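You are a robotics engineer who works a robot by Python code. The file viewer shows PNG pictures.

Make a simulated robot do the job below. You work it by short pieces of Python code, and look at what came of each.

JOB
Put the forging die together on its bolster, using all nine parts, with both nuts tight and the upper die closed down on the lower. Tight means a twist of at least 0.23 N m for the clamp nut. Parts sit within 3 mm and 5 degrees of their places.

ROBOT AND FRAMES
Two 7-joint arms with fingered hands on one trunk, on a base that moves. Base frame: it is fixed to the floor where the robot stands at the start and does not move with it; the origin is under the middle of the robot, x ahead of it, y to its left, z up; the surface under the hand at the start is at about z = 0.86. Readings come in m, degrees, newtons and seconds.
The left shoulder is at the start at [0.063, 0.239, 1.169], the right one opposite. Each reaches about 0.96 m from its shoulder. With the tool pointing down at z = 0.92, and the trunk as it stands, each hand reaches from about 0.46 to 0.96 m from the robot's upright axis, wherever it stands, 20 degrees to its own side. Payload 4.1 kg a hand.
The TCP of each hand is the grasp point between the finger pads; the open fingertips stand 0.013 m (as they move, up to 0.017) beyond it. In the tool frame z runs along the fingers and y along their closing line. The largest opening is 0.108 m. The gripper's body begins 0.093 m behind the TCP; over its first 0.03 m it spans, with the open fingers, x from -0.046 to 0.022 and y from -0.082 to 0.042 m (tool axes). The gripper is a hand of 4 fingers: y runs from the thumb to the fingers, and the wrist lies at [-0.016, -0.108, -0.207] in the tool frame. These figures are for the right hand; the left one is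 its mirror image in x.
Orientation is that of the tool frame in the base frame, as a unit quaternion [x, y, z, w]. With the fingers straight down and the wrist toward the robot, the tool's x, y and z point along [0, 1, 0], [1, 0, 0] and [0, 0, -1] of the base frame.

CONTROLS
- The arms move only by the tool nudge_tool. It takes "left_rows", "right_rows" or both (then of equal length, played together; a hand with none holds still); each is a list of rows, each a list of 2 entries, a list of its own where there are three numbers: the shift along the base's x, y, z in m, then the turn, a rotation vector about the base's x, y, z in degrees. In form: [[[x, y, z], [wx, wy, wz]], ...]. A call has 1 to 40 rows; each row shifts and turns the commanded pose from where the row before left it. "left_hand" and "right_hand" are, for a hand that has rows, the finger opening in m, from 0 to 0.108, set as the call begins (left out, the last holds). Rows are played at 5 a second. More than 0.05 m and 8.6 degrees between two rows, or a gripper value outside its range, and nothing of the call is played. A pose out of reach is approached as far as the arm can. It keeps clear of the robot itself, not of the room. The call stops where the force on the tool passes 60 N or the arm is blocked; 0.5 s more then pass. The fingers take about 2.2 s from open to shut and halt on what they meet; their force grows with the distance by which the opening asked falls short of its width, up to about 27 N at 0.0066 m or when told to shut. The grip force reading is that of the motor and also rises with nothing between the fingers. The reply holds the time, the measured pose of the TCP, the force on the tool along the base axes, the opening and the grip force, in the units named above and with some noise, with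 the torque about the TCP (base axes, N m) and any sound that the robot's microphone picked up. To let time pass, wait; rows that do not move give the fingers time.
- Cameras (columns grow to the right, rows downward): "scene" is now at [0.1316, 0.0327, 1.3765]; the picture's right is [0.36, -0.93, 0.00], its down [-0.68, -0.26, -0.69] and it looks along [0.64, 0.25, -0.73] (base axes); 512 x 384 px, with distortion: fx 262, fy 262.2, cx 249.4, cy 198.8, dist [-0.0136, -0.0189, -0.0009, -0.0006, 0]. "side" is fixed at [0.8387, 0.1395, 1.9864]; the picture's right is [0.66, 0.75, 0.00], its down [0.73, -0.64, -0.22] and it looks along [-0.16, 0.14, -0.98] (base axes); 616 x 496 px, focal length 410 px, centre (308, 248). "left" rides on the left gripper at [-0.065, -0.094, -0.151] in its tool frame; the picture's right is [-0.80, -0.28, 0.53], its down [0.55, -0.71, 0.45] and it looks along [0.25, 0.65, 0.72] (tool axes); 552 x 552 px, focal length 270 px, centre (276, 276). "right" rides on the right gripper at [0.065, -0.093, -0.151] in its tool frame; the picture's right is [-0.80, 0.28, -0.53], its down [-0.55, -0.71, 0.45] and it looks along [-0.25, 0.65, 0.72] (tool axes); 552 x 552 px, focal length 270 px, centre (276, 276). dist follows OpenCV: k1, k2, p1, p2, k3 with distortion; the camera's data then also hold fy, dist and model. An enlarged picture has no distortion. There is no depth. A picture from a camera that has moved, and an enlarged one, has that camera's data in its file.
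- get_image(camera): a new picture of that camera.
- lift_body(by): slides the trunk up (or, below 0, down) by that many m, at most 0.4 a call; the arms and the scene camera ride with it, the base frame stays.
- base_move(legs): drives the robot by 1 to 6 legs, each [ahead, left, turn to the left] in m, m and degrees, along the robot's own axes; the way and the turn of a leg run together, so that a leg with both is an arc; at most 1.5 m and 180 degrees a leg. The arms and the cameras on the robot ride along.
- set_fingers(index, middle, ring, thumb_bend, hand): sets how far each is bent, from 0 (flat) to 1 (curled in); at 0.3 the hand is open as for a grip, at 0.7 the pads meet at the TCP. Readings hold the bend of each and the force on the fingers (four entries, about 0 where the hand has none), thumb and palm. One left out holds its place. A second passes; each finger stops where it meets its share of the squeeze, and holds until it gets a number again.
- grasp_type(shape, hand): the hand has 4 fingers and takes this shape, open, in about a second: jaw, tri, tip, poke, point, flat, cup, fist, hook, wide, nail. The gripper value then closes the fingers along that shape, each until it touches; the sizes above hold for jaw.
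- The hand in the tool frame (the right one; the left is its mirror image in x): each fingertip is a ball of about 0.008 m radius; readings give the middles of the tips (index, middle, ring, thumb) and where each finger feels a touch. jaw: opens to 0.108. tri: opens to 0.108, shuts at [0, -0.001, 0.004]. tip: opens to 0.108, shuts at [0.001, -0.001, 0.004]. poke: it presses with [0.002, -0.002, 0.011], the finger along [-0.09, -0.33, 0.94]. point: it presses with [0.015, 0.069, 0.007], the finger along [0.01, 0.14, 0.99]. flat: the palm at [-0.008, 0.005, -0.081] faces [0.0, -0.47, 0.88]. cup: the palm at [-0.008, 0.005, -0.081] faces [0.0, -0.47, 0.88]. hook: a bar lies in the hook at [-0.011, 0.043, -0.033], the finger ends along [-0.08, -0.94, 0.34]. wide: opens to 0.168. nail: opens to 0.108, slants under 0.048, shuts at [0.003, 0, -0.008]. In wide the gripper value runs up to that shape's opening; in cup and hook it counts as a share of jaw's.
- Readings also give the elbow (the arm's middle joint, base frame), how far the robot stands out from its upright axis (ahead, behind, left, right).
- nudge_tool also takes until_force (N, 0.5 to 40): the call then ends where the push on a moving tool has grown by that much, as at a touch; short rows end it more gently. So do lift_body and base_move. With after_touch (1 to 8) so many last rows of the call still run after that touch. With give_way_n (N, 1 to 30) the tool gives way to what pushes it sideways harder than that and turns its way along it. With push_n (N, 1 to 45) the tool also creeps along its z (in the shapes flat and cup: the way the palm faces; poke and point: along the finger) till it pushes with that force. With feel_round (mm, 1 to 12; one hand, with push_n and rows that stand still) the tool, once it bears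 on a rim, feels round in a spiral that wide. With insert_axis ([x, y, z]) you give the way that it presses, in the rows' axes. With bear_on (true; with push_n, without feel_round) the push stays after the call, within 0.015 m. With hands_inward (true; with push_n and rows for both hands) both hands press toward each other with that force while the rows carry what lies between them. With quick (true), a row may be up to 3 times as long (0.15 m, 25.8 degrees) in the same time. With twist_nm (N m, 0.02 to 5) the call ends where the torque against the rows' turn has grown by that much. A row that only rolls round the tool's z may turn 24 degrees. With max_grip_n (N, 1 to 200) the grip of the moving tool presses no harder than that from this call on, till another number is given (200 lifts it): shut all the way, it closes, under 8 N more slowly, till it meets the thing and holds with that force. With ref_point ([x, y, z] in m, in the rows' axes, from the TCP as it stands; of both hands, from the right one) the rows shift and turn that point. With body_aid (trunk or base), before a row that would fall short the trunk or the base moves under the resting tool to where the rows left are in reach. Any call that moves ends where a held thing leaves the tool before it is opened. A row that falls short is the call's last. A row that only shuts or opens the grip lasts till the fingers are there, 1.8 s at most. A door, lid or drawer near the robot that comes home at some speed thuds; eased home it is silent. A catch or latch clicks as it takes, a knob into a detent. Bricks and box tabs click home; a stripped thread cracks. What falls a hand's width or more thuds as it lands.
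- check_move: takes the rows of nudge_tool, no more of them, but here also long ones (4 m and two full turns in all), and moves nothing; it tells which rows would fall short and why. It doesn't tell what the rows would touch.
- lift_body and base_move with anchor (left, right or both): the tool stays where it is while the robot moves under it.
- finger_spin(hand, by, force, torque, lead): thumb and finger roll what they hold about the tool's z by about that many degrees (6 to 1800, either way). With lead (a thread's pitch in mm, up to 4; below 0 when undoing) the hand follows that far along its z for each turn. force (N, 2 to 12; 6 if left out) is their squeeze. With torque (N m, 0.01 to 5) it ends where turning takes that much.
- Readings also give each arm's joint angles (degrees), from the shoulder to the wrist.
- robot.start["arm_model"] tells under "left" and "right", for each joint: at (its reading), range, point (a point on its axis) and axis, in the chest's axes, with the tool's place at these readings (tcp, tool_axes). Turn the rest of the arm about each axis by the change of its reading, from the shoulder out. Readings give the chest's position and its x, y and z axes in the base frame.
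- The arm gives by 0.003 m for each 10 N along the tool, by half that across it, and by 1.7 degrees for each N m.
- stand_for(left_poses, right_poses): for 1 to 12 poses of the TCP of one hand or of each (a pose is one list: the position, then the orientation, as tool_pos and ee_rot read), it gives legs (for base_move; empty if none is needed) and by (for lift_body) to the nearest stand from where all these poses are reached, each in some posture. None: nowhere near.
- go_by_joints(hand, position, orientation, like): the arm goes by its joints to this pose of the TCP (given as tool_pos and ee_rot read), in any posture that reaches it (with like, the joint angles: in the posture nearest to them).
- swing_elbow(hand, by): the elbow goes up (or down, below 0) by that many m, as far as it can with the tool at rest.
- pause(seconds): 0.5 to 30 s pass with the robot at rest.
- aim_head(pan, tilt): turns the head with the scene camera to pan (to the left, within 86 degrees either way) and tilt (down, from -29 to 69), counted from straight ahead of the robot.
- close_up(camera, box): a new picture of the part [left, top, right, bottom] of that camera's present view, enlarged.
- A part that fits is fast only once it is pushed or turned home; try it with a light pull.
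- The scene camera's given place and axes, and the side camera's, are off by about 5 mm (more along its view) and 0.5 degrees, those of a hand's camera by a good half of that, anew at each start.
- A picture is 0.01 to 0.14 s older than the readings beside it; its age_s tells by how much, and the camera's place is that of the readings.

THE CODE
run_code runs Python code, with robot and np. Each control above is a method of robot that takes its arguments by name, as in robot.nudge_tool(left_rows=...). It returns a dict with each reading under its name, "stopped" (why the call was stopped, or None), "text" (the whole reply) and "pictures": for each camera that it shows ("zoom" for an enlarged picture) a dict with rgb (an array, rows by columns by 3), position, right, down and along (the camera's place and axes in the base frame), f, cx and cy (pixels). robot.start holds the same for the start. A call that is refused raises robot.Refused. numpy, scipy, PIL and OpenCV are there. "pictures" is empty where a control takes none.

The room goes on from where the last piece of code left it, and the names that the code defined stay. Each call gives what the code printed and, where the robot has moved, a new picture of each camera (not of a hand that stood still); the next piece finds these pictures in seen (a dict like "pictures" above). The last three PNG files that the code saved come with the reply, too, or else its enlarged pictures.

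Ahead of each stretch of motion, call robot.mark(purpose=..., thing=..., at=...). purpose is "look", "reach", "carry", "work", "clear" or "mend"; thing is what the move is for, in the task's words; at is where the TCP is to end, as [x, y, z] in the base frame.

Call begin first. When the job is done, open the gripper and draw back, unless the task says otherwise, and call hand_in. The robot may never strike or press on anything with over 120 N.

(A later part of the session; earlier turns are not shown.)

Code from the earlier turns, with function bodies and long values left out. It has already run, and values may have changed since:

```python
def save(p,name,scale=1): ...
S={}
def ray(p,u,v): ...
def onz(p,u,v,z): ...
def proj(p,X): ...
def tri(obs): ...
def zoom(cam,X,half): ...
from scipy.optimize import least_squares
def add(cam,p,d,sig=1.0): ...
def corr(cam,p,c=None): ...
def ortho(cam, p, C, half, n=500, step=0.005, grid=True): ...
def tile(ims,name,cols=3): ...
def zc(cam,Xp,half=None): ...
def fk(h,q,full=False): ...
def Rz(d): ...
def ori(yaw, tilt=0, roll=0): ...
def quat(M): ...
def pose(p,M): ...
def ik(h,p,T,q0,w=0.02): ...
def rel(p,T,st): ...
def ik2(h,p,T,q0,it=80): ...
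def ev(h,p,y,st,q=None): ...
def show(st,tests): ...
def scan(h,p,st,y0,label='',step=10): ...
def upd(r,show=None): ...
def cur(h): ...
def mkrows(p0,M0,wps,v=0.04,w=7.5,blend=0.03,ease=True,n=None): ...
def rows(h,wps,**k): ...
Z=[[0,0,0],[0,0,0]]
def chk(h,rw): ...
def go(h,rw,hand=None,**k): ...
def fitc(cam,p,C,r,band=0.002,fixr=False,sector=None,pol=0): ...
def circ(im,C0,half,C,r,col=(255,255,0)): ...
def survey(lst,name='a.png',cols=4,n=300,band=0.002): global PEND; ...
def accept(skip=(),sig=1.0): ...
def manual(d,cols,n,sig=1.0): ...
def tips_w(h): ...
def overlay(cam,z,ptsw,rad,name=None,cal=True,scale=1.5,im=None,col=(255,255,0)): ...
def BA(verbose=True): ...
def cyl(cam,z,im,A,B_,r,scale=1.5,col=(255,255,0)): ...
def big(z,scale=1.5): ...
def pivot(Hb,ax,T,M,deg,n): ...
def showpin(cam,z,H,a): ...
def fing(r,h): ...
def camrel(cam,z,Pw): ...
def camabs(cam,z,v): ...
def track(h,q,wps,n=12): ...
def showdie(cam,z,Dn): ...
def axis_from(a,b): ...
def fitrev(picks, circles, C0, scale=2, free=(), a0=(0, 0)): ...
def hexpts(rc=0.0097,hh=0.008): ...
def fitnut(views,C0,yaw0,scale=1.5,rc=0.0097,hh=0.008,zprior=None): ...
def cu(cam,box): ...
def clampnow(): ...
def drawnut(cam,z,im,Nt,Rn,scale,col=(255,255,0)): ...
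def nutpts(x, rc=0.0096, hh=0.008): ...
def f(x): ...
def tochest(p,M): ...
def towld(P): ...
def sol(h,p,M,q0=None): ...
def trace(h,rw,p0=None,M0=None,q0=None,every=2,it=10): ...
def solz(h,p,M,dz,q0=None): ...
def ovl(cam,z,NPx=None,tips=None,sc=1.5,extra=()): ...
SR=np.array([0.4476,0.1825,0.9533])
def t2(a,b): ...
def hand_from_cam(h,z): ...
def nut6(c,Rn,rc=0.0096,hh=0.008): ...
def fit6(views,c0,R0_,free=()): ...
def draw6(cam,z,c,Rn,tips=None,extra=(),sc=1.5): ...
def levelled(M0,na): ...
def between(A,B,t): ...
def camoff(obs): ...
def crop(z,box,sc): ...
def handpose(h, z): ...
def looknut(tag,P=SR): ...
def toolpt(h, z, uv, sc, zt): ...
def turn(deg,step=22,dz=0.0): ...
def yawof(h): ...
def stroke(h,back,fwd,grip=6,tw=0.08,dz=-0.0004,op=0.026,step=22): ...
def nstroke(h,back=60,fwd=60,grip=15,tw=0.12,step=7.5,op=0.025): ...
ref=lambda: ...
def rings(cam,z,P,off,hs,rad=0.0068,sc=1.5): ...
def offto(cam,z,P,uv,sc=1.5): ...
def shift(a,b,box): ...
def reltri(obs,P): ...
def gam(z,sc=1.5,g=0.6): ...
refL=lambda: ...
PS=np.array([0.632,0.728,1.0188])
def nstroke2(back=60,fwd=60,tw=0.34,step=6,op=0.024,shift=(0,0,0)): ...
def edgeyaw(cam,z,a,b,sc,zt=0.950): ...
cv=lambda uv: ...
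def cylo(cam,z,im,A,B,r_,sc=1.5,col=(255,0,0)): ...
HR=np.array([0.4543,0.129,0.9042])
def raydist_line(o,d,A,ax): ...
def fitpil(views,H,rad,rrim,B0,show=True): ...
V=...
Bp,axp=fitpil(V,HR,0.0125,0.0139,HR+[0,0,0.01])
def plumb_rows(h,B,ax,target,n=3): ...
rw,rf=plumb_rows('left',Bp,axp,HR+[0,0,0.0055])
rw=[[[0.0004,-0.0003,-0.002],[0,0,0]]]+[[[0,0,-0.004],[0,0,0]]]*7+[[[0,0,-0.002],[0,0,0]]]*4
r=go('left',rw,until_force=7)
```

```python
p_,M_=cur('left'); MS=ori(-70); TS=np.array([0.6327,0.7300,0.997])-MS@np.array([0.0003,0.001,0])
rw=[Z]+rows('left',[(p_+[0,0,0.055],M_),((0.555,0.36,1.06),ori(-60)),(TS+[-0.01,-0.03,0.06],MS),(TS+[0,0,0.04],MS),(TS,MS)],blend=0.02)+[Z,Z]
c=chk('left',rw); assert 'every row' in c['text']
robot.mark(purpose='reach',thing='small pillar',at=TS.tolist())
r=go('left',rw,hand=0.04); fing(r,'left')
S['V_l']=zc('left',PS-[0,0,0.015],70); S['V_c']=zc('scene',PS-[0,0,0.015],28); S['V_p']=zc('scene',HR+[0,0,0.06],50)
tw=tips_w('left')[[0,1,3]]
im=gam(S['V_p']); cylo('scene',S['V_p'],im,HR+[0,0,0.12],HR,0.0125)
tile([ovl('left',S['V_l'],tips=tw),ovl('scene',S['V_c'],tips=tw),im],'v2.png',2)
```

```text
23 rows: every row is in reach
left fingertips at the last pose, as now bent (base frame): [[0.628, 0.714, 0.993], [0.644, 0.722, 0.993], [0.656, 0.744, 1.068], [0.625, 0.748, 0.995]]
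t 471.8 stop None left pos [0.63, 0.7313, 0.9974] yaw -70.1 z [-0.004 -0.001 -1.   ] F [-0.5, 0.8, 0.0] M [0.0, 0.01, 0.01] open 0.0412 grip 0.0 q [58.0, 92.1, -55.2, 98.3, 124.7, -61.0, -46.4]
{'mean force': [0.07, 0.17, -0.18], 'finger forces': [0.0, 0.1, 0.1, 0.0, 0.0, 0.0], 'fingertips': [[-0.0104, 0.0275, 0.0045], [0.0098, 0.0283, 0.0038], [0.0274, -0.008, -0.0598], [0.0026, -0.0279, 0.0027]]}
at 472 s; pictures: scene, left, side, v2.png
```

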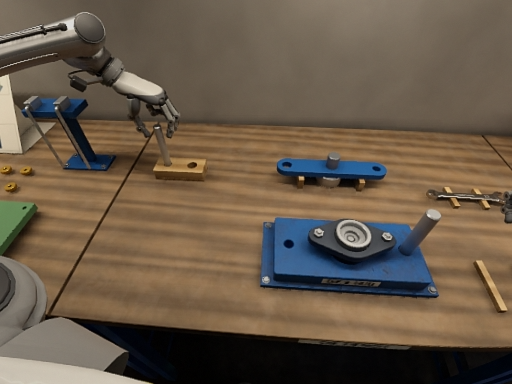

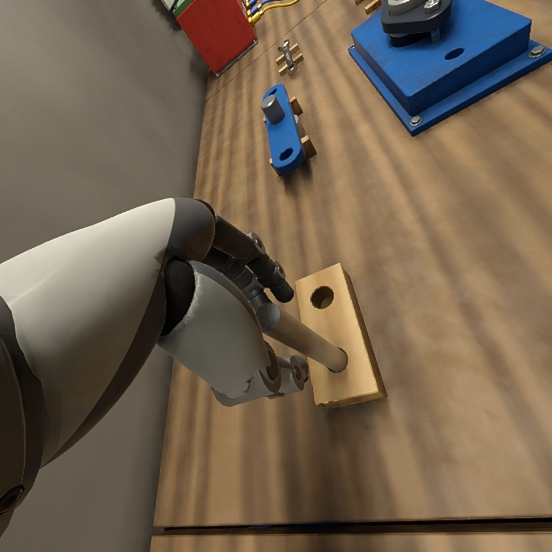

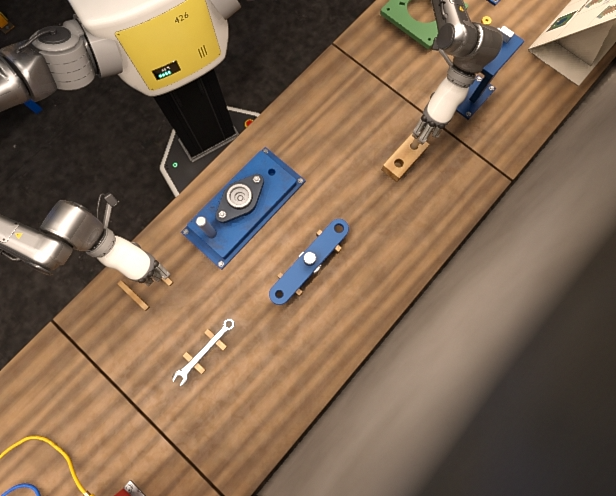

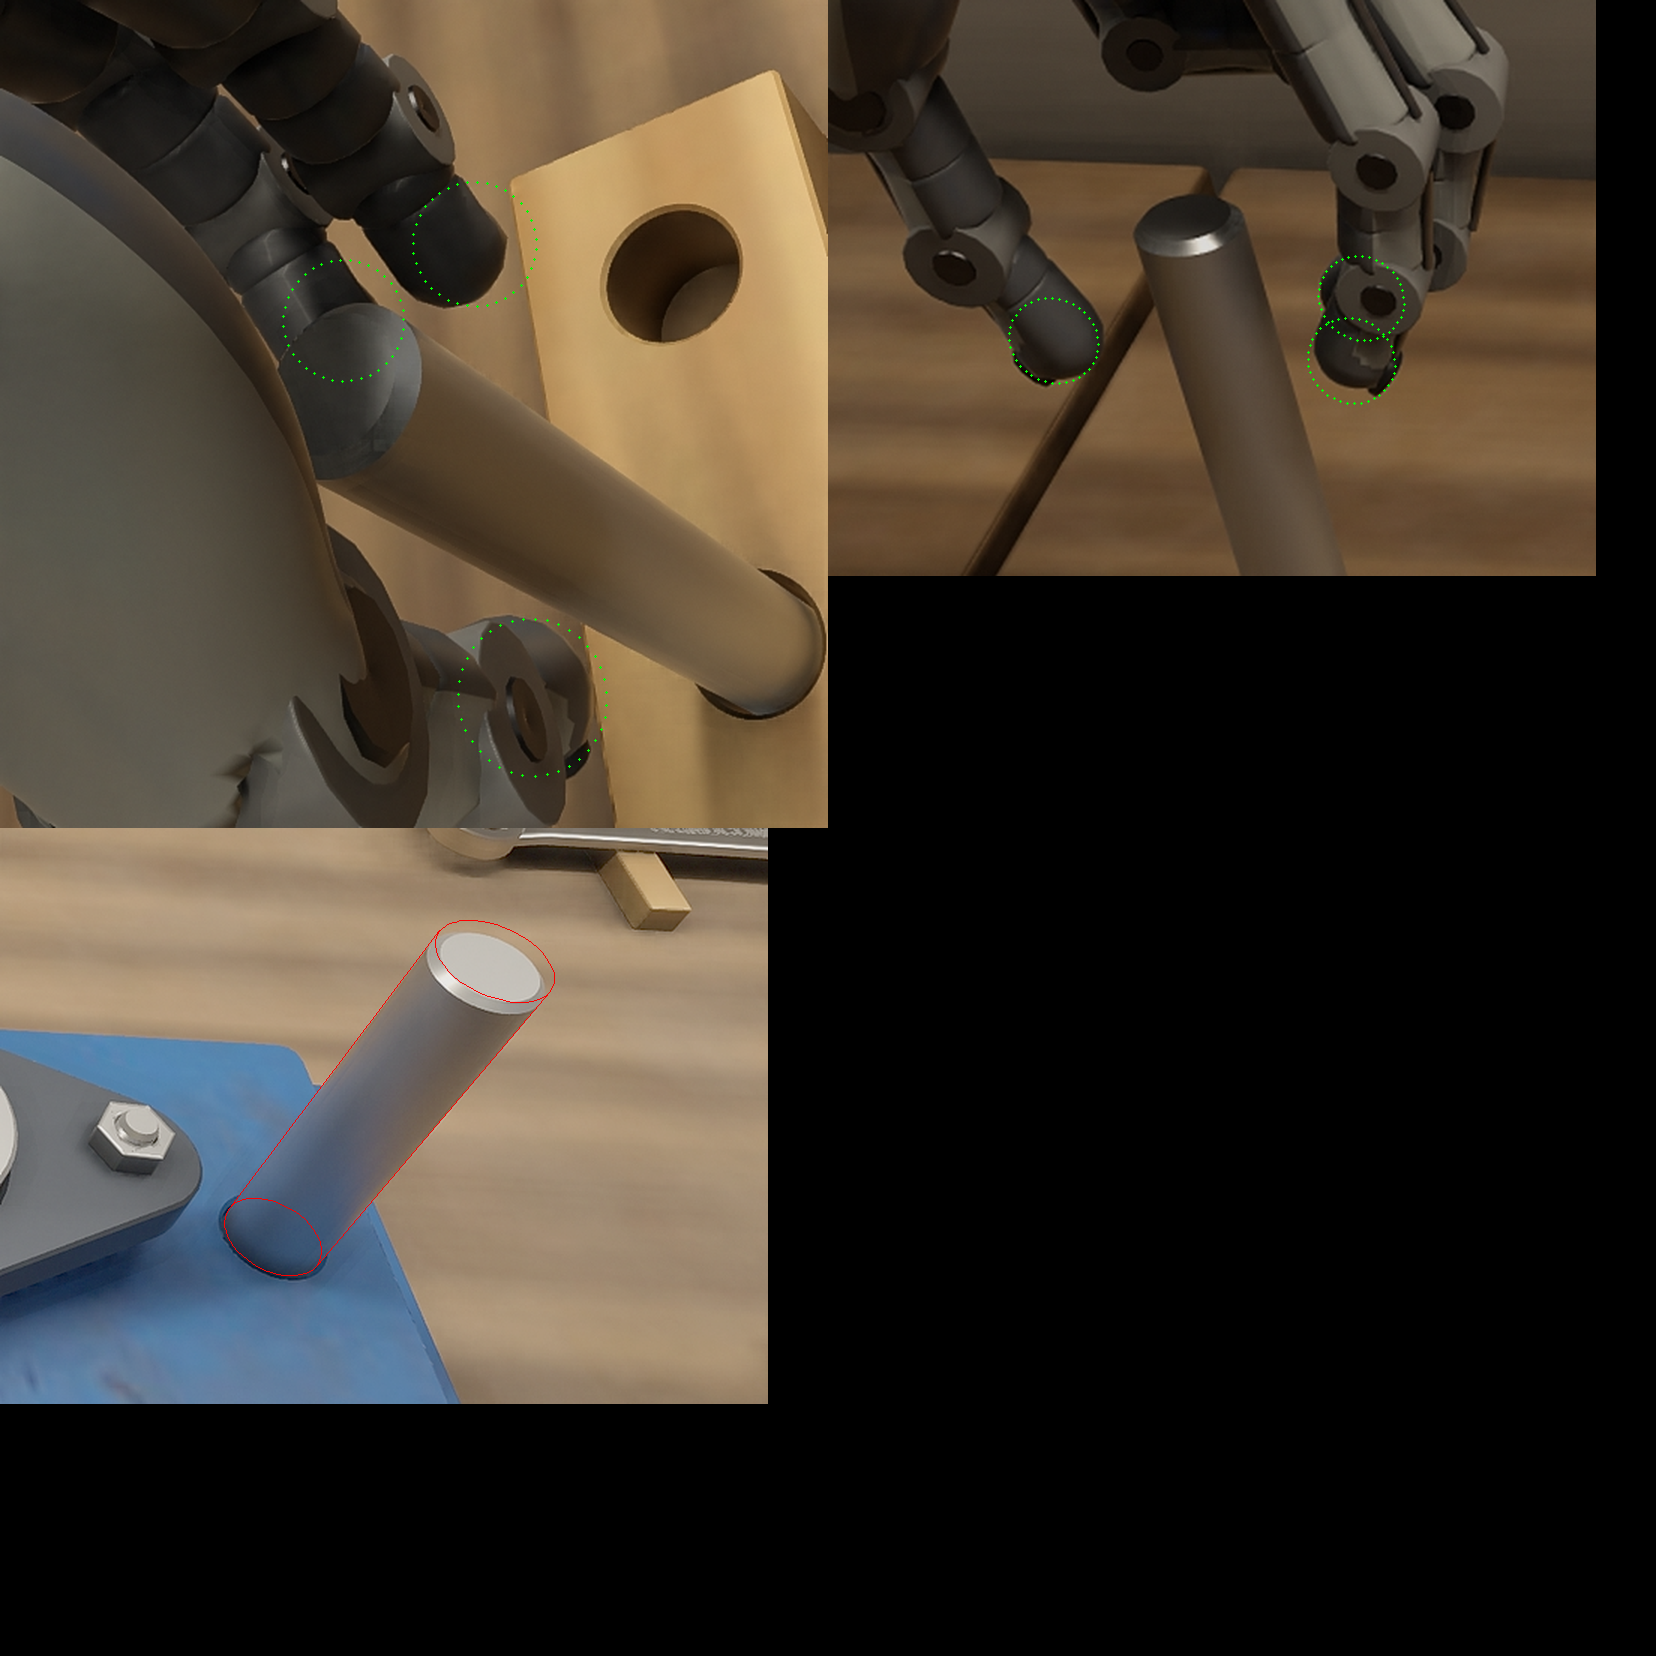

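```python
print(cur('left'))
```

```text
(array([0.63  , 0.7313, 0.9974]), array([[ 0.9401,  0.3408, -0.0039],
       [ 0.3408, -0.9402, -0.0007],
       [-0.0039, -0.0007, -1.    ]]))
at 472 s; pictures: none, as the robot has not moved
```

```python
import inspect
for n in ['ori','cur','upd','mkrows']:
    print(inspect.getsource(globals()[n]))
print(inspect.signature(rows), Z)
top=np.array([0.633,0.7305,1.0188])
a=zc('left',top-[0,0,.02],half=110); b=zc('side',top,half=60); c=zc('scene',top-[0,0,.05],half=50)
tile([gam(a,1),gam(b,1),gam(c,1)],'a.png')
s=robot.get_image(camera='side')['pictures']['side']; gam(s,2,0.8).save('b.png')
s=robot.get_image(camera='scene')['pictures']['scene']; gam(s,2,0.8).save('c.png')
```

```text
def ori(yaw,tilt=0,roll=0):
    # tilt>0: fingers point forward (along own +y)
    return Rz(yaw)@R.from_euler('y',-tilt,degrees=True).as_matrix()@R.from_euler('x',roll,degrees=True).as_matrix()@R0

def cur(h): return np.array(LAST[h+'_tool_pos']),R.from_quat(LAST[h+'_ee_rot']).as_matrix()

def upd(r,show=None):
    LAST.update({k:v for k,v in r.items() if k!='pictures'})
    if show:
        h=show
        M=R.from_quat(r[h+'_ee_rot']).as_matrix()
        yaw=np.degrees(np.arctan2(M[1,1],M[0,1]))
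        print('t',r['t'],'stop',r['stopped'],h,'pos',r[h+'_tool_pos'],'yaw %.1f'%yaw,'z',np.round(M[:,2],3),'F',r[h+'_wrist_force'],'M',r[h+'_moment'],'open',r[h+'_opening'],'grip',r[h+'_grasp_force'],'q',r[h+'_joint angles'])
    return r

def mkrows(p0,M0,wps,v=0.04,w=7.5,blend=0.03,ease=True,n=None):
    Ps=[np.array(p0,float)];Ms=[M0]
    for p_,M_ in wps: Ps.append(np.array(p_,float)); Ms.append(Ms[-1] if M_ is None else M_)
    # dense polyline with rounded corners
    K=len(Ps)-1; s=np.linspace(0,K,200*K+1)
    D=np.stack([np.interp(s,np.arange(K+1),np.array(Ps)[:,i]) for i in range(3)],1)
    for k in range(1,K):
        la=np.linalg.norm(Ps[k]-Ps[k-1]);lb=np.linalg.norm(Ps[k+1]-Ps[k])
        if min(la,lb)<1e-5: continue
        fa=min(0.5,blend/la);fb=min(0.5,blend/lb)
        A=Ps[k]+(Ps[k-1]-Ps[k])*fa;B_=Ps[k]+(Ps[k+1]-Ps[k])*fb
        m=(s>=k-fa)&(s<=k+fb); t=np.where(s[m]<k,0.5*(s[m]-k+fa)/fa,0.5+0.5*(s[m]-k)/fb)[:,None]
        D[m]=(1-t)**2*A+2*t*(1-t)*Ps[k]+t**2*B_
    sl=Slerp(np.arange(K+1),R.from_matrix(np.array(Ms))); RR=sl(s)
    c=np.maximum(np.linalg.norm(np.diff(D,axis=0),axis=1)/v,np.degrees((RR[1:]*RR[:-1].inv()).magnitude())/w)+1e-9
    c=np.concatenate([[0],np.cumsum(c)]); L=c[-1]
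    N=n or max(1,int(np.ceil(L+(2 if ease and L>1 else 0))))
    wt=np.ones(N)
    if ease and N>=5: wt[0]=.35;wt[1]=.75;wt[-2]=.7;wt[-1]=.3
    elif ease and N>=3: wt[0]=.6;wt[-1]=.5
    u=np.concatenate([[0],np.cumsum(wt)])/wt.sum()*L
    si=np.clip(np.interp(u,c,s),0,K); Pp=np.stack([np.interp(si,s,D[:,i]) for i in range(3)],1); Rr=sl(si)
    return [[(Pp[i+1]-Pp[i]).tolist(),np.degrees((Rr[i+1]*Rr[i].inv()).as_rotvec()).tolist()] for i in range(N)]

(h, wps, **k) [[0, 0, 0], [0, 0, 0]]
at 472 s; pictures: a.png, b.png, c.png
```

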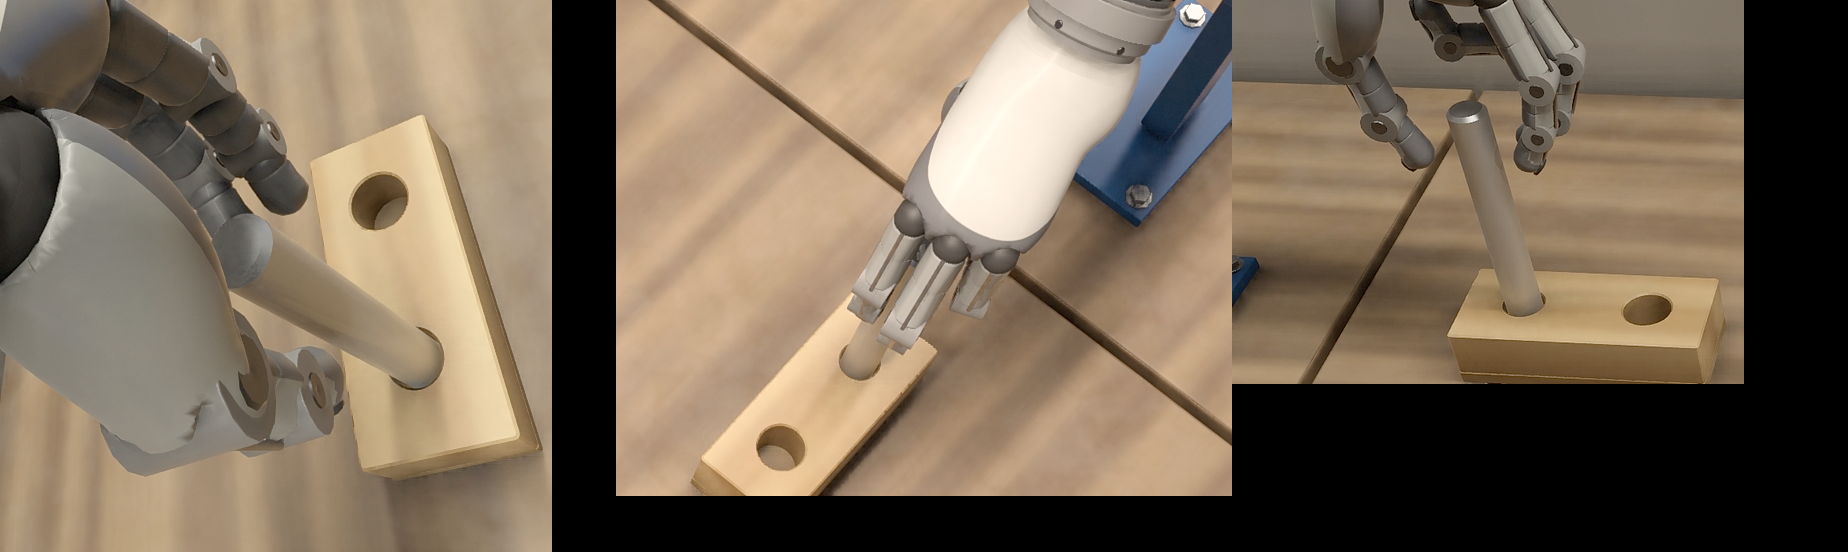

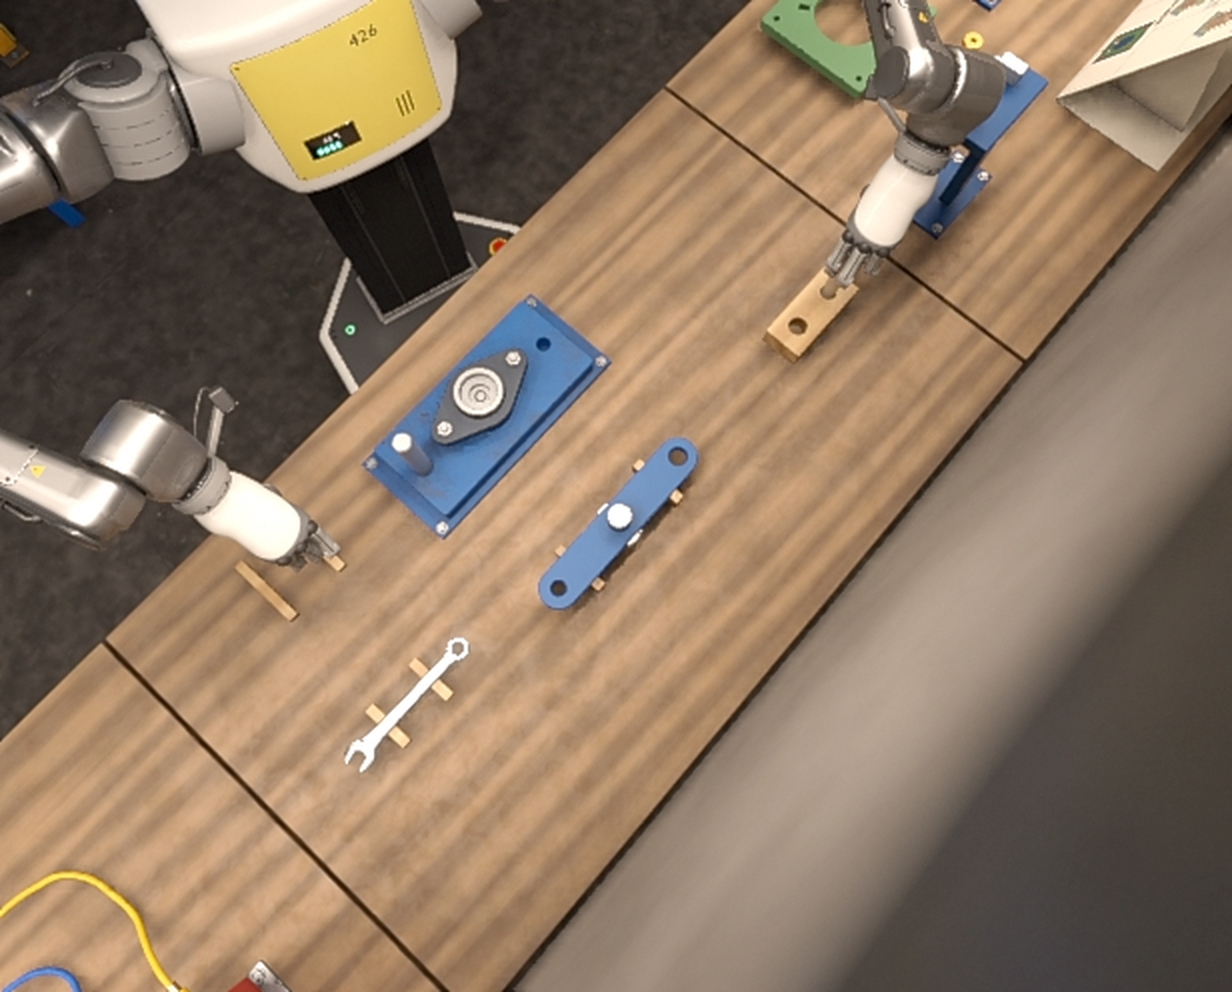

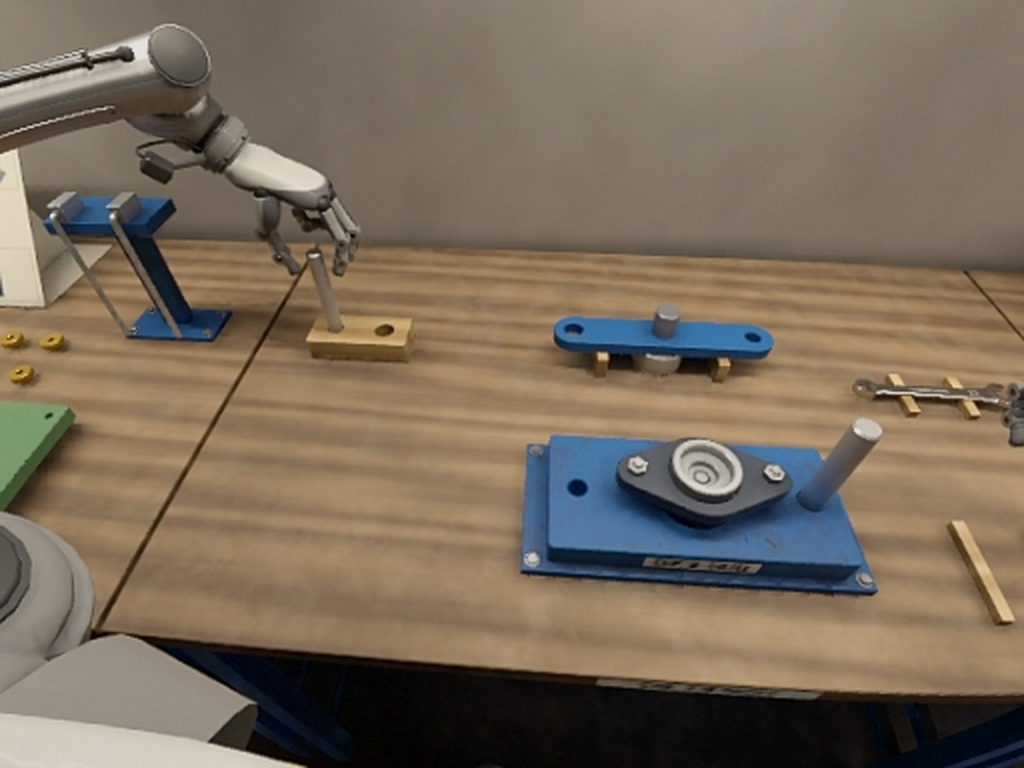

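```python
p,M=cur('left')
robot.mark(purpose='reach',thing='small guide pillar',at=p.tolist())
r=go('left',[Z],hand=0.0,max_grip_n=15); fing(r,'left')
r=go('left',[Z]*2); fing(r,'left')
a=zc('left',top-[0,0,.02],half=110); b=zc('side',top,half=60); c=zc('scene',top-[0,0,.05],half=50)
tile([gam(a,1),gam(b,1),gam(c,1)],'a.png')
```

```text
t 473.9 stop None left pos [0.6299, 0.7296, 0.9977] yaw -70.1 z [-0.004 -0.003 -1.   ] F [-0.5, -0.6, -0.2] M [-0.06, -0.03, -0.02] open 0.0108 grip 14.4 q [57.9, 92.2, -55.2, 98.4, 124.8, -60.8, -46.4]
{'mean force': [-0.06, -0.36, 0.16], 'finger forces': [7.1, 6.3, 0.1, 0.0, 12.6, 0.0], 'fingertips': [[-0.0101, 0.0111, 0.0056], [0.0103, 0.0101, 0.004], [0.0266, -0.0082, -0.0654], [-0.0007, -0.0171, 0.0029]], 'touch': [[-0.0057, 0.0066, 0.0058], [0.0057, 0.0062, 0.0052], None, [0.0005, -0.0104, 0.0029]]}
t 474.8 stop None left pos [0.6301, 0.7297, 0.9976] yaw -70.1 z [-0.004 -0.003 -1.   ] F [0.4, -1.3, 1.0] M [-0.04, -0.04, -0.03] open 0.0106 grip 14.7 q [57.9, 92.2, -55.2, 98.4, 124.8, -60.8, -46.4]
{'mean force': [0.18, -0.34, 0.79], 'finger forces': [7.5, 6.7, 0.1, 0.1, 12.9, 0.1], 'fingertips': [[-0.0103, 0.0096, 0.0044], [0.0103, 0.0101, 0.004], [0.0263, -0.0033, -0.0713], [-0.0005, -0.0152, 0.0026]], 'touch': [[-0.0078, 0.0076, 0.0043], [0.006, 0.0061, 0.0052], None, [0.0002, -0.0113, 0.0031]]}
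at 475 s; pictures: scene, left, side, a.png
```

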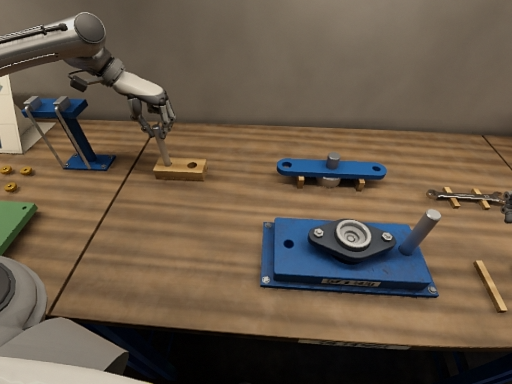

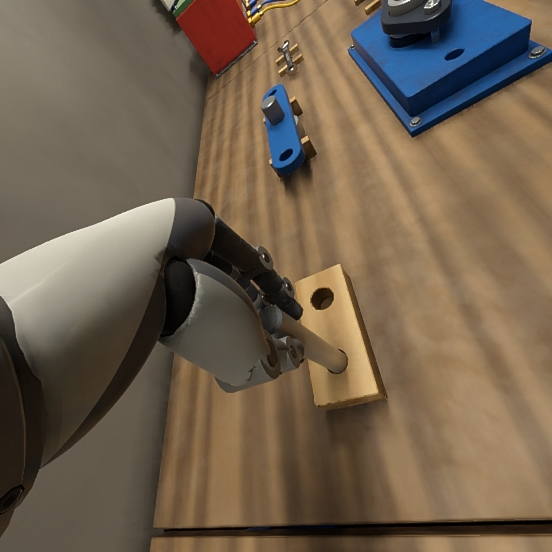

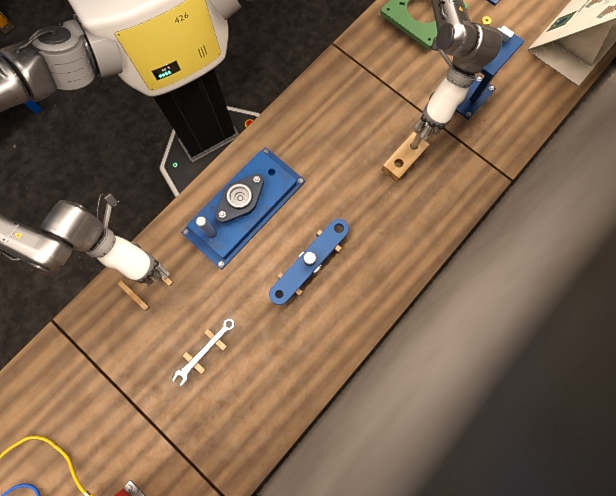

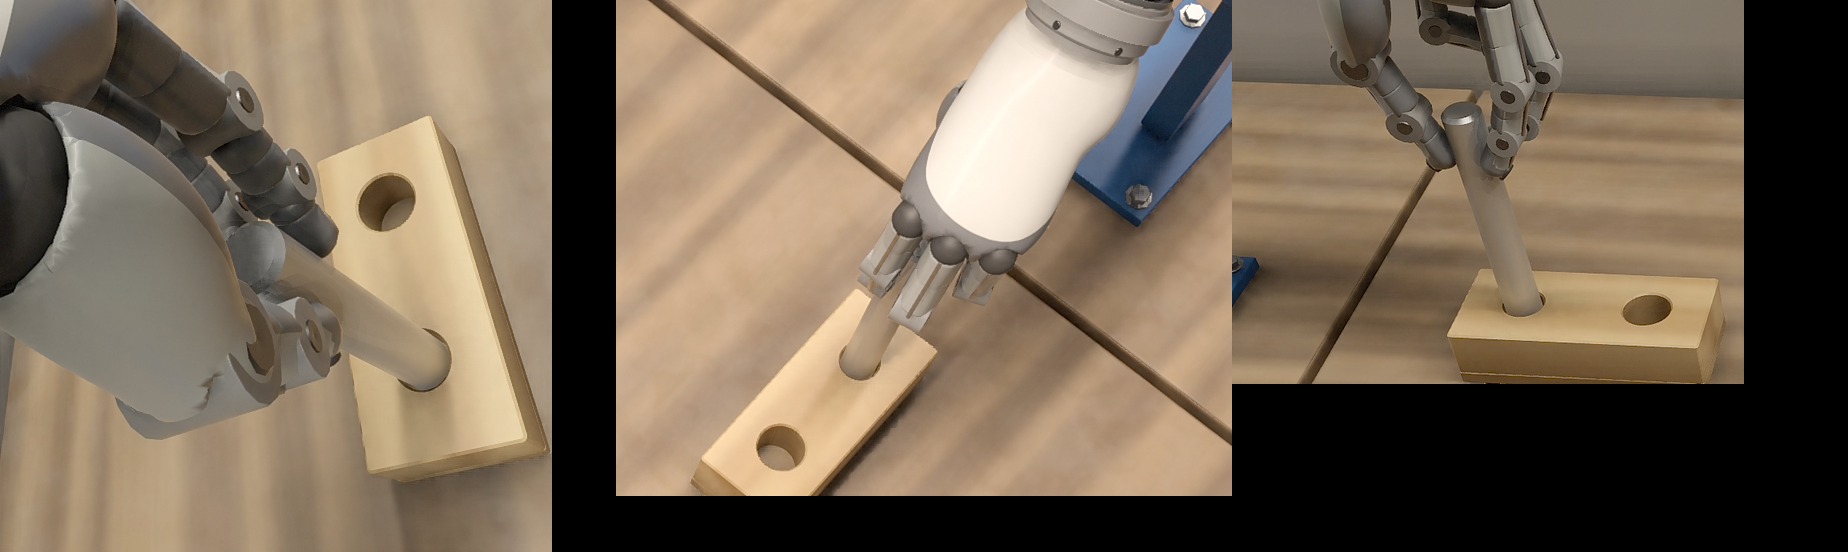

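```python
p,M=cur('left')
robot.mark(purpose='carry',thing='small guide pillar',at=[0.4252,0.3671,1.041])
rw=[[[0,0,d],[0,0,0]] for d in (0.002,0.004,0.007,0.009,0.010,0.009,0.007,0.004)]+[Z]*2
r=go('left',rw); fing(r,'left')
p,M=cur('left')
a=zc('left',p-[0,0,.05],half=110); b=zc('side',p-[0,0,.05],half=60); c=zc('scene',p-[0,0,.06],half=50)
tile([gam(a,1),gam(b,1),gam(c,1)],'a.png')
HL=np.array([0.4252,0.3671,0.9042])
rw=rows('left',[([0.56,0.56,1.075],ori(-98)),([HL[0]+0.012,HL[1]+0.03,1.062],ori(-123)),([HL[0],HL[1],1.045],ori(-125))],v=0.035,w=6,blend=0.08)
chk('left',rw); trace('left',rw)
```

```text
t 477.3 stop None left pos [0.6324, 0.7319, 1.0493] yaw -70.1 z [-0.004 -0.003 -1.   ] F [-0.5, -0.2, -3.3] M [0.0, -0.02, 0.01] open 0.0105 grip 15.2 q [61.6, 93.1, -52.3, 97.1, 125.7, -66.8, -43.8]
{'mean force': [0.35, -0.03, -3.72], 'finger forces': [8.6, 7.4, 0.1, 0.0, 12.9, 0.0], 'fingertips': [[-0.0103, 0.0096, 0.0044], [0.0103, 0.0101, 0.004], [0.0263, -0.0033, -0.0713], [0.0003, -0.0171, 0.0026]], 'touch': [[-0.0056, 0.0076, 0.0036], [0.0066, 0.0062, 0.0054], None, [0.0002, -0.0114, 0.0031]]}
15 rows: every row is in reach
left fingertips at the last pose, as now bent (base frame): [[0.41, 0.364, 1.041], [0.426, 0.353, 1.041], [0.448, 0.354, 1.116], [0.434, 0.381, 1.042]]
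0 [ 62.  92. -52.  97. 126. -67. -44.] e0.0 m38 elb [0.28 0.93 1.25] wr [0.61 0.83 1.26]
2 [ 63.  90. -50. 103. 126. -69. -44.] e0.0 m38 elb [0.29 0.92 1.25] wr [0.6  0.78 1.27]
4 [ 65.  86. -49. 109. 126. -71. -43.] e0.0 m35 elb [0.31 0.91 1.24] wr [0.6  0.72 1.27]
6 [ 68.  82. -48. 114. 126. -73. -41.] e0.0 m30 elb [0.34 0.89 1.23] wr [0.58 0.66 1.28]
8 [ 70.  77. -47. 120. 126. -72. -39.] e0.0 m24 elb [0.36 0.87 1.23] wr [0.56 0.6  1.28]
10 [ 72.  71. -48. 125. 124. -72. -36.] e0.0 m19 elb [0.39 0.84 1.22] wr [0.54 0.54 1.27]
12 [ 75.  63. -50. 127. 122. -71. -33.] e0.0 m17 elb [0.43 0.8  1.21] wr [0.51 0.48 1.26]
14 [ 75.  59. -52. 128. 119. -69. -31.] e0.0 m16 elb [0.44 0.78 1.2 ] wr [0.5  0.45 1.25]
at 477 s; pictures: scene, left, side, a.png
```

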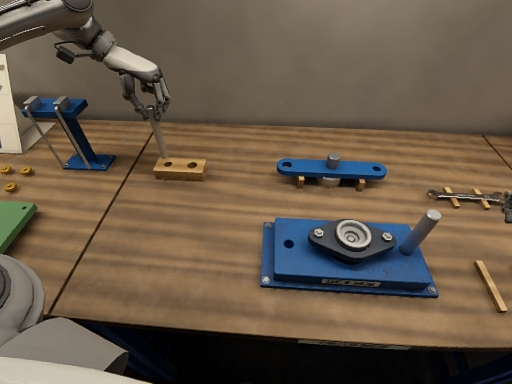

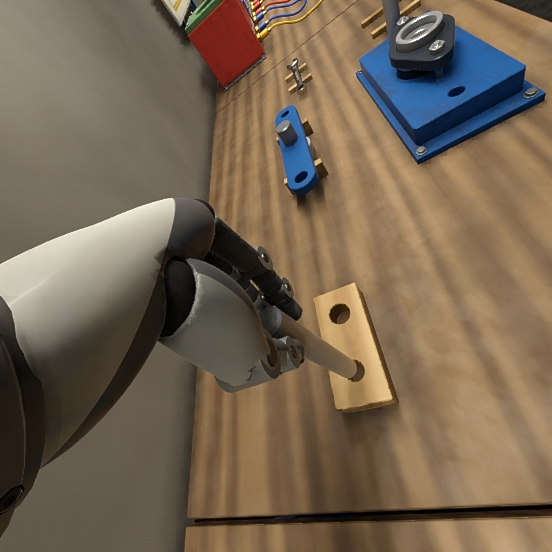

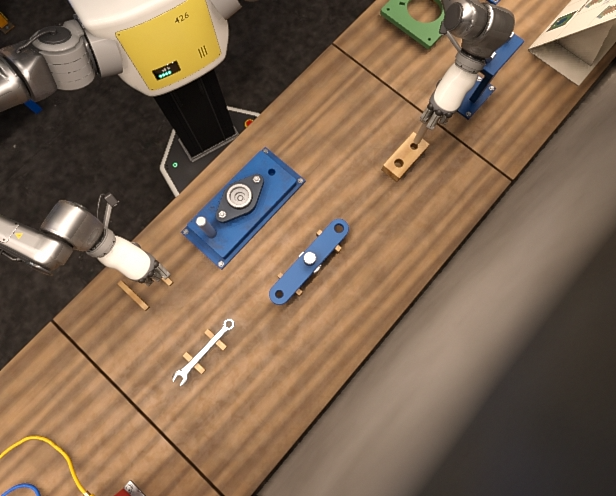

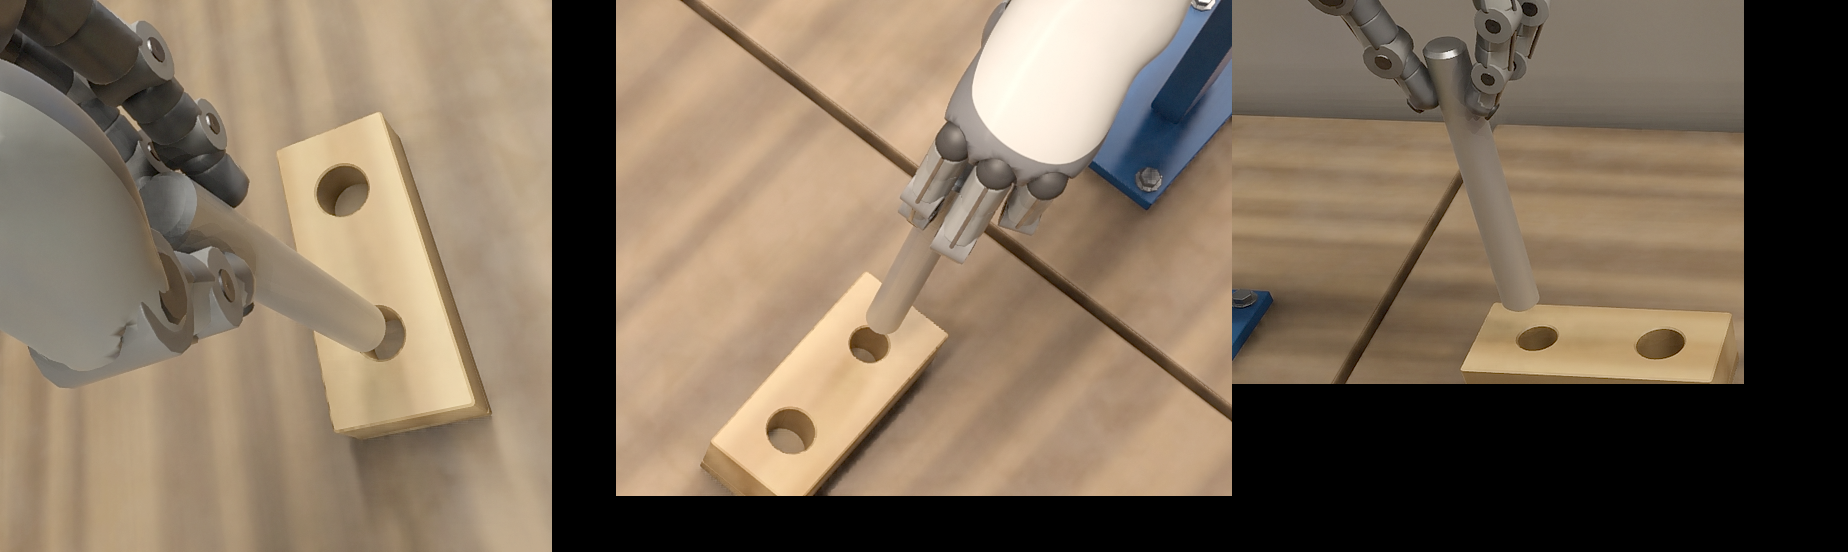

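```python
rw=rows('left',[([0.56,0.56,1.075],ori(-98)),([HL[0]+0.012,HL[1]+0.03,1.062],ori(-123)),([HL[0],HL[1],1.043],ori(-125))],v=0.03,w=6,blend=0.08)
r=go('left',rw+[Z]*2); fing(r,'left')
za=zc('left',HL+[0,0,.03],half=60); zb=zc('side',HL+[0,0,.03],half=36); zs=zc('scene',HL+[0,0,.05],half=45); zr=zc('right',HL+[0,0,.05],half=50)
gam(za).save('a.png'); gam(zb).save('b.png'); gam(zs).save('c.png')
```

```text
t 482.4 stop None left pos [0.424, 0.3655, 1.0437] yaw -124.8 z [-0.001  0.003 -1.   ] F [-0.6, 0.2, -4.8] M [-0.03, -0.06, -0.02] open 0.0115 grip 14.3 q [77.9, 60.4, -55.0, 129.4, 119.9, -66.7, -31.2]
{'mean force': [0.3, -0.04, -3.75], 'finger forces': [10.5, 11.2, 0.0, 0.0, 12.6, 0.0], 'fingertips': [[-0.0103, 0.0096, 0.0044], [0.0088, 0.0106, 0.0045], [0.0263, -0.0033, -0.0713], [-0.0002, -0.017, 0.0019]], 'touch': [[-0.0055, 0.0069, 0.0041], [0.0051, 0.0069, 0.0061], None, [0.0003, -0.011, 0.003]]}
at 482 s; pictures: scene, left, side, a.png, b.png, c.png
```

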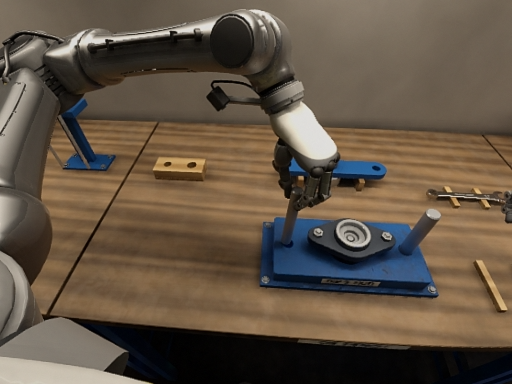

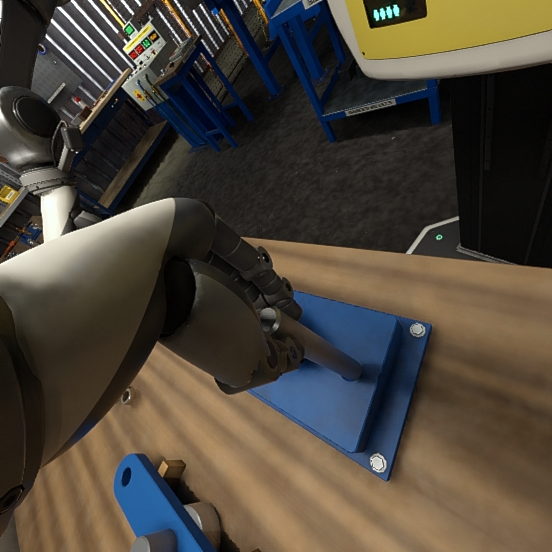

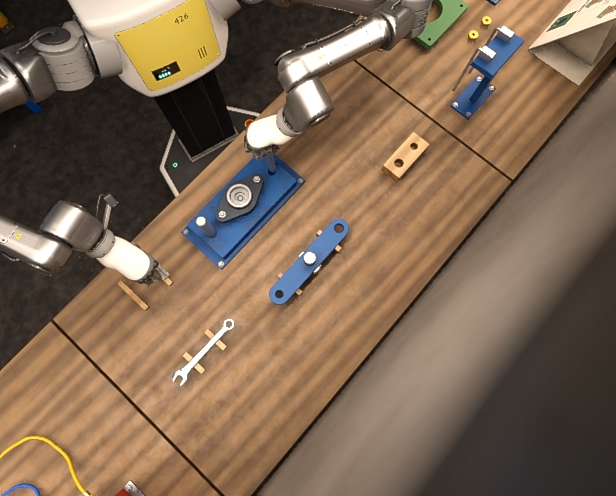

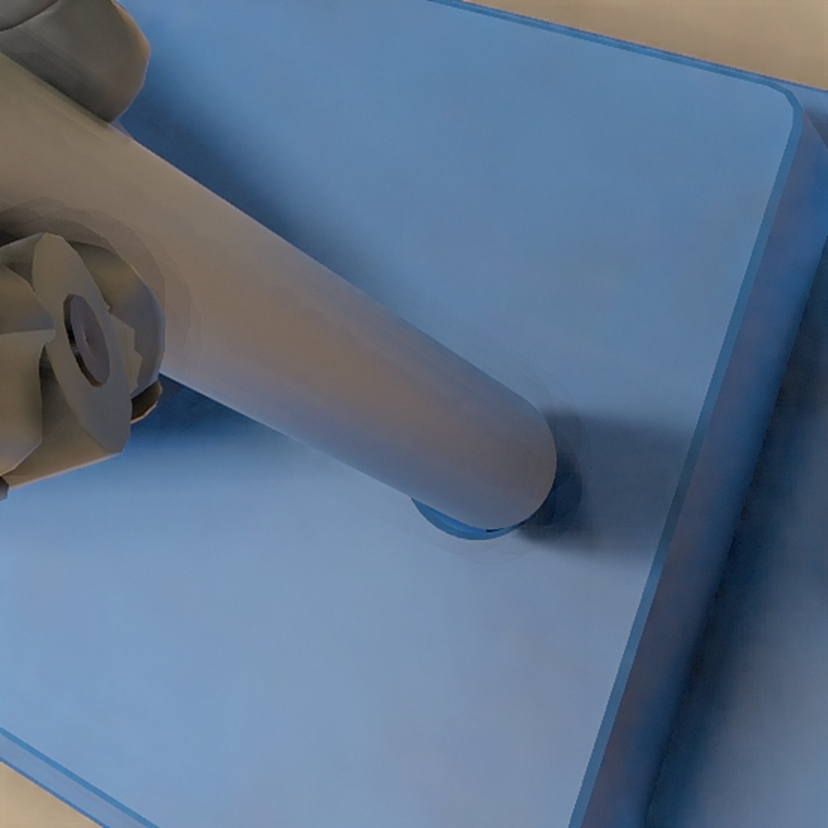

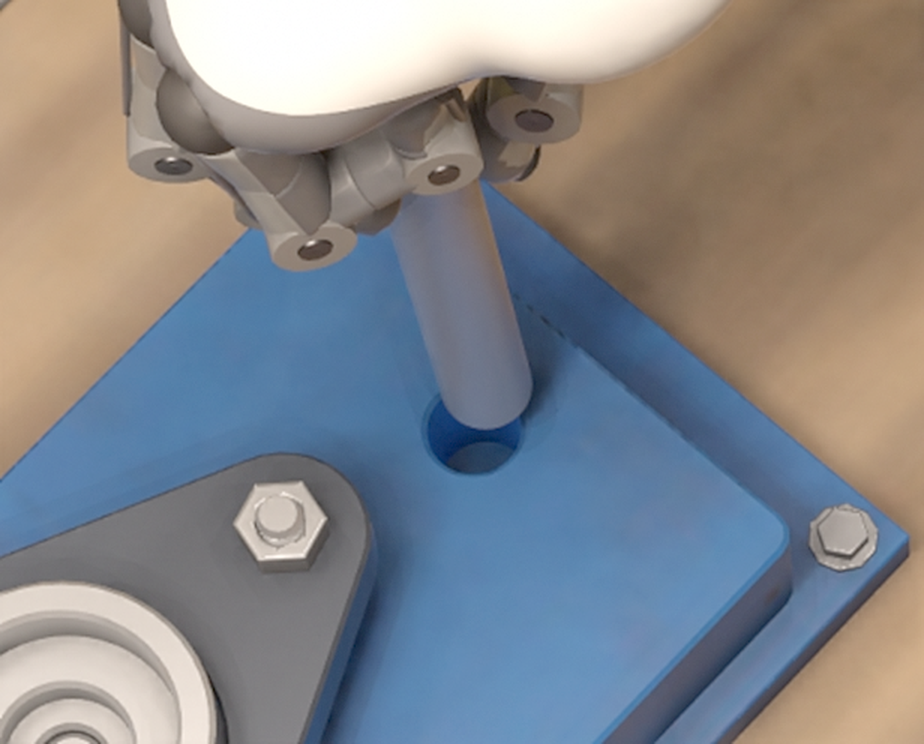

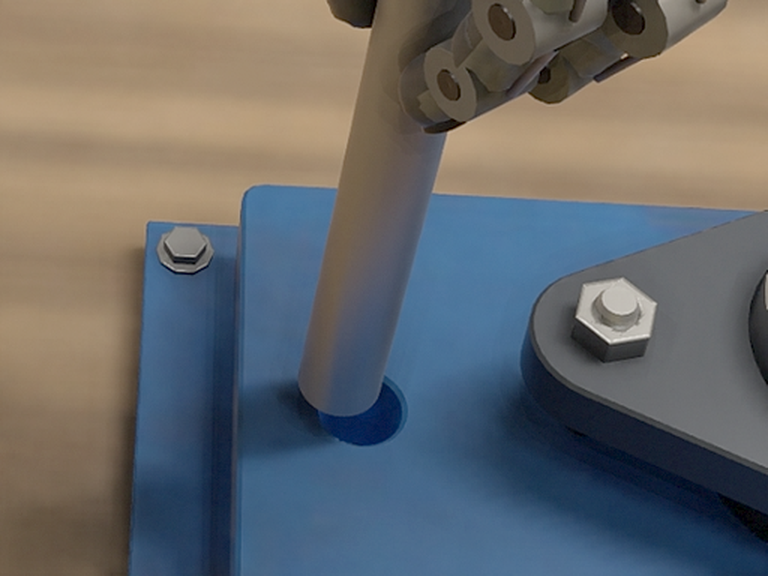

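```python
V=[('left',za,{'edge':[(135,140),(250,218),(400,316),(520,395),(165,377),(290,435),(410,494)],'arc':[(541,414),(553,440),(556,465),(548,494),(528,518),(500,529),(470,525)],'rim':[(412,498),(430,522),(455,536),(480,539),(505,535)]}),
('side',zb,{'edge':[(395,240),(418,325),(441,398),(485,195),(508,290),(532,378)],'arc':[(447,410),(465,425),(487,430),(510,424),(527,408),(533,390)],'rim':[(422,435),(430,458),(450,473),(475,478),(500,471),(520,452),(527,430),(428,408)]}),
('scene',zs,{'edge':[(376,10),(345,150),(320,280),(300,375),(445,140),(415,255),(385,375)],'arc':[(301,393),(318,409),(345,416),(368,410),(380,395)],'rim':[(385,377),(402,392),(408,412),(400,432),(380,444),(355,445),(332,436),(319,418)]})]
B,ax=fitpil(V,HL,0.010,0.0114,HL+[0,0,.012])
B2,ax2=fitpil(V[1:],HL,0.010,0.0114,HL+[0,0,.012])
p,M=cur('left'); print(p,B+ax*(p[2]-0.004-B[2])/ax[2])
gam(zr).save('a.png')
```

```text
left rim off [ 1.3 -1. ] rms 0.07
side rim off [ 0.4 -0.1] rms 0.13
scene rim off [0.6 0.1] rms 0.18
foot ring - hole (mm) [-1.45  6.02 11.41] tilt deg [ 0.44 -2.2 ] rms 0.17
side rim off [ 0.4 -0.1] rms 0.13
scene rim off [0.6 0.1] rms 0.18
foot ring - hole (mm) [-1.47  6.06 11.32] tilt deg [ 0.53 -2.24] rms 0.18
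[0.424  0.3655 1.0437] [0.4247 0.3683 1.0397]
at 482 s; pictures: a.png
```

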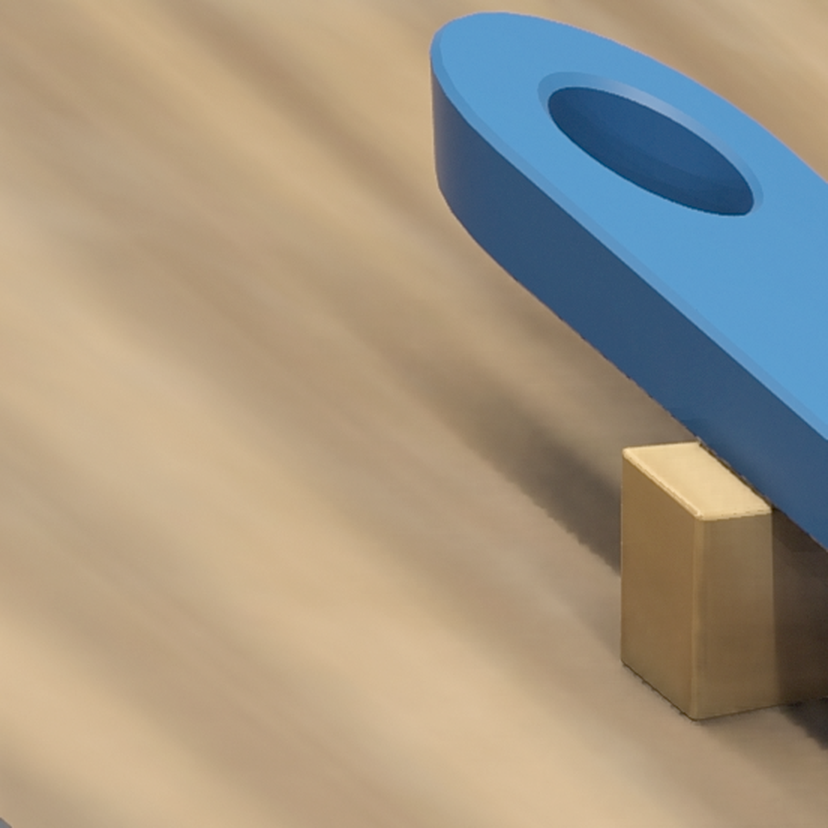

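```python
rw,rp=plumb_rows('left',B,ax,HL+[0,0,0.0055])
r=go('left',rw+[Z]*2,ref_point=rp); fing(r,'left')
za=zc('left',HL+[0,0,.03],half=60); zb=zc('side',HL+[0,0,.03],half=36); zs=zc('scene',HL+[0,0,.05],half=45)
gam(za).save('a.png'); gam(zb).save('b.png'); gam(zs).save('c.png')
```

```text
t 483.9 stop None left pos [0.4235, 0.3656, 1.0373] yaw -124.8 z [ 0.011 -0.037 -0.999] F [-0.3, -0.4, -3.4] M [0.01, 0.03, -0.02] open 0.0115 grip 14.8 q [76.0, 61.2, -54.5, 130.7, 118.4, -64.5, -32.3]
{'mean force': [-0.05, 0.41, -3.39], 'finger forces': [9.9, 9.9, 0.0, 0.0, 12.1, 0.1], 'fingertips': [[-0.0103, 0.0096, 0.0044], [0.0088, 0.0106, 0.0045], [0.0263, -0.0033, -0.0713], [-0.0002, -0.017, 0.0019]], 'touch': [[-0.0059, 0.0062, 0.0038], [0.0056, 0.0062, 0.0048], None, [-0.0002, -0.0118, 0.0032]]}
at 484 s; pictures: scene, left, side, a.png, b.png, c.png
```

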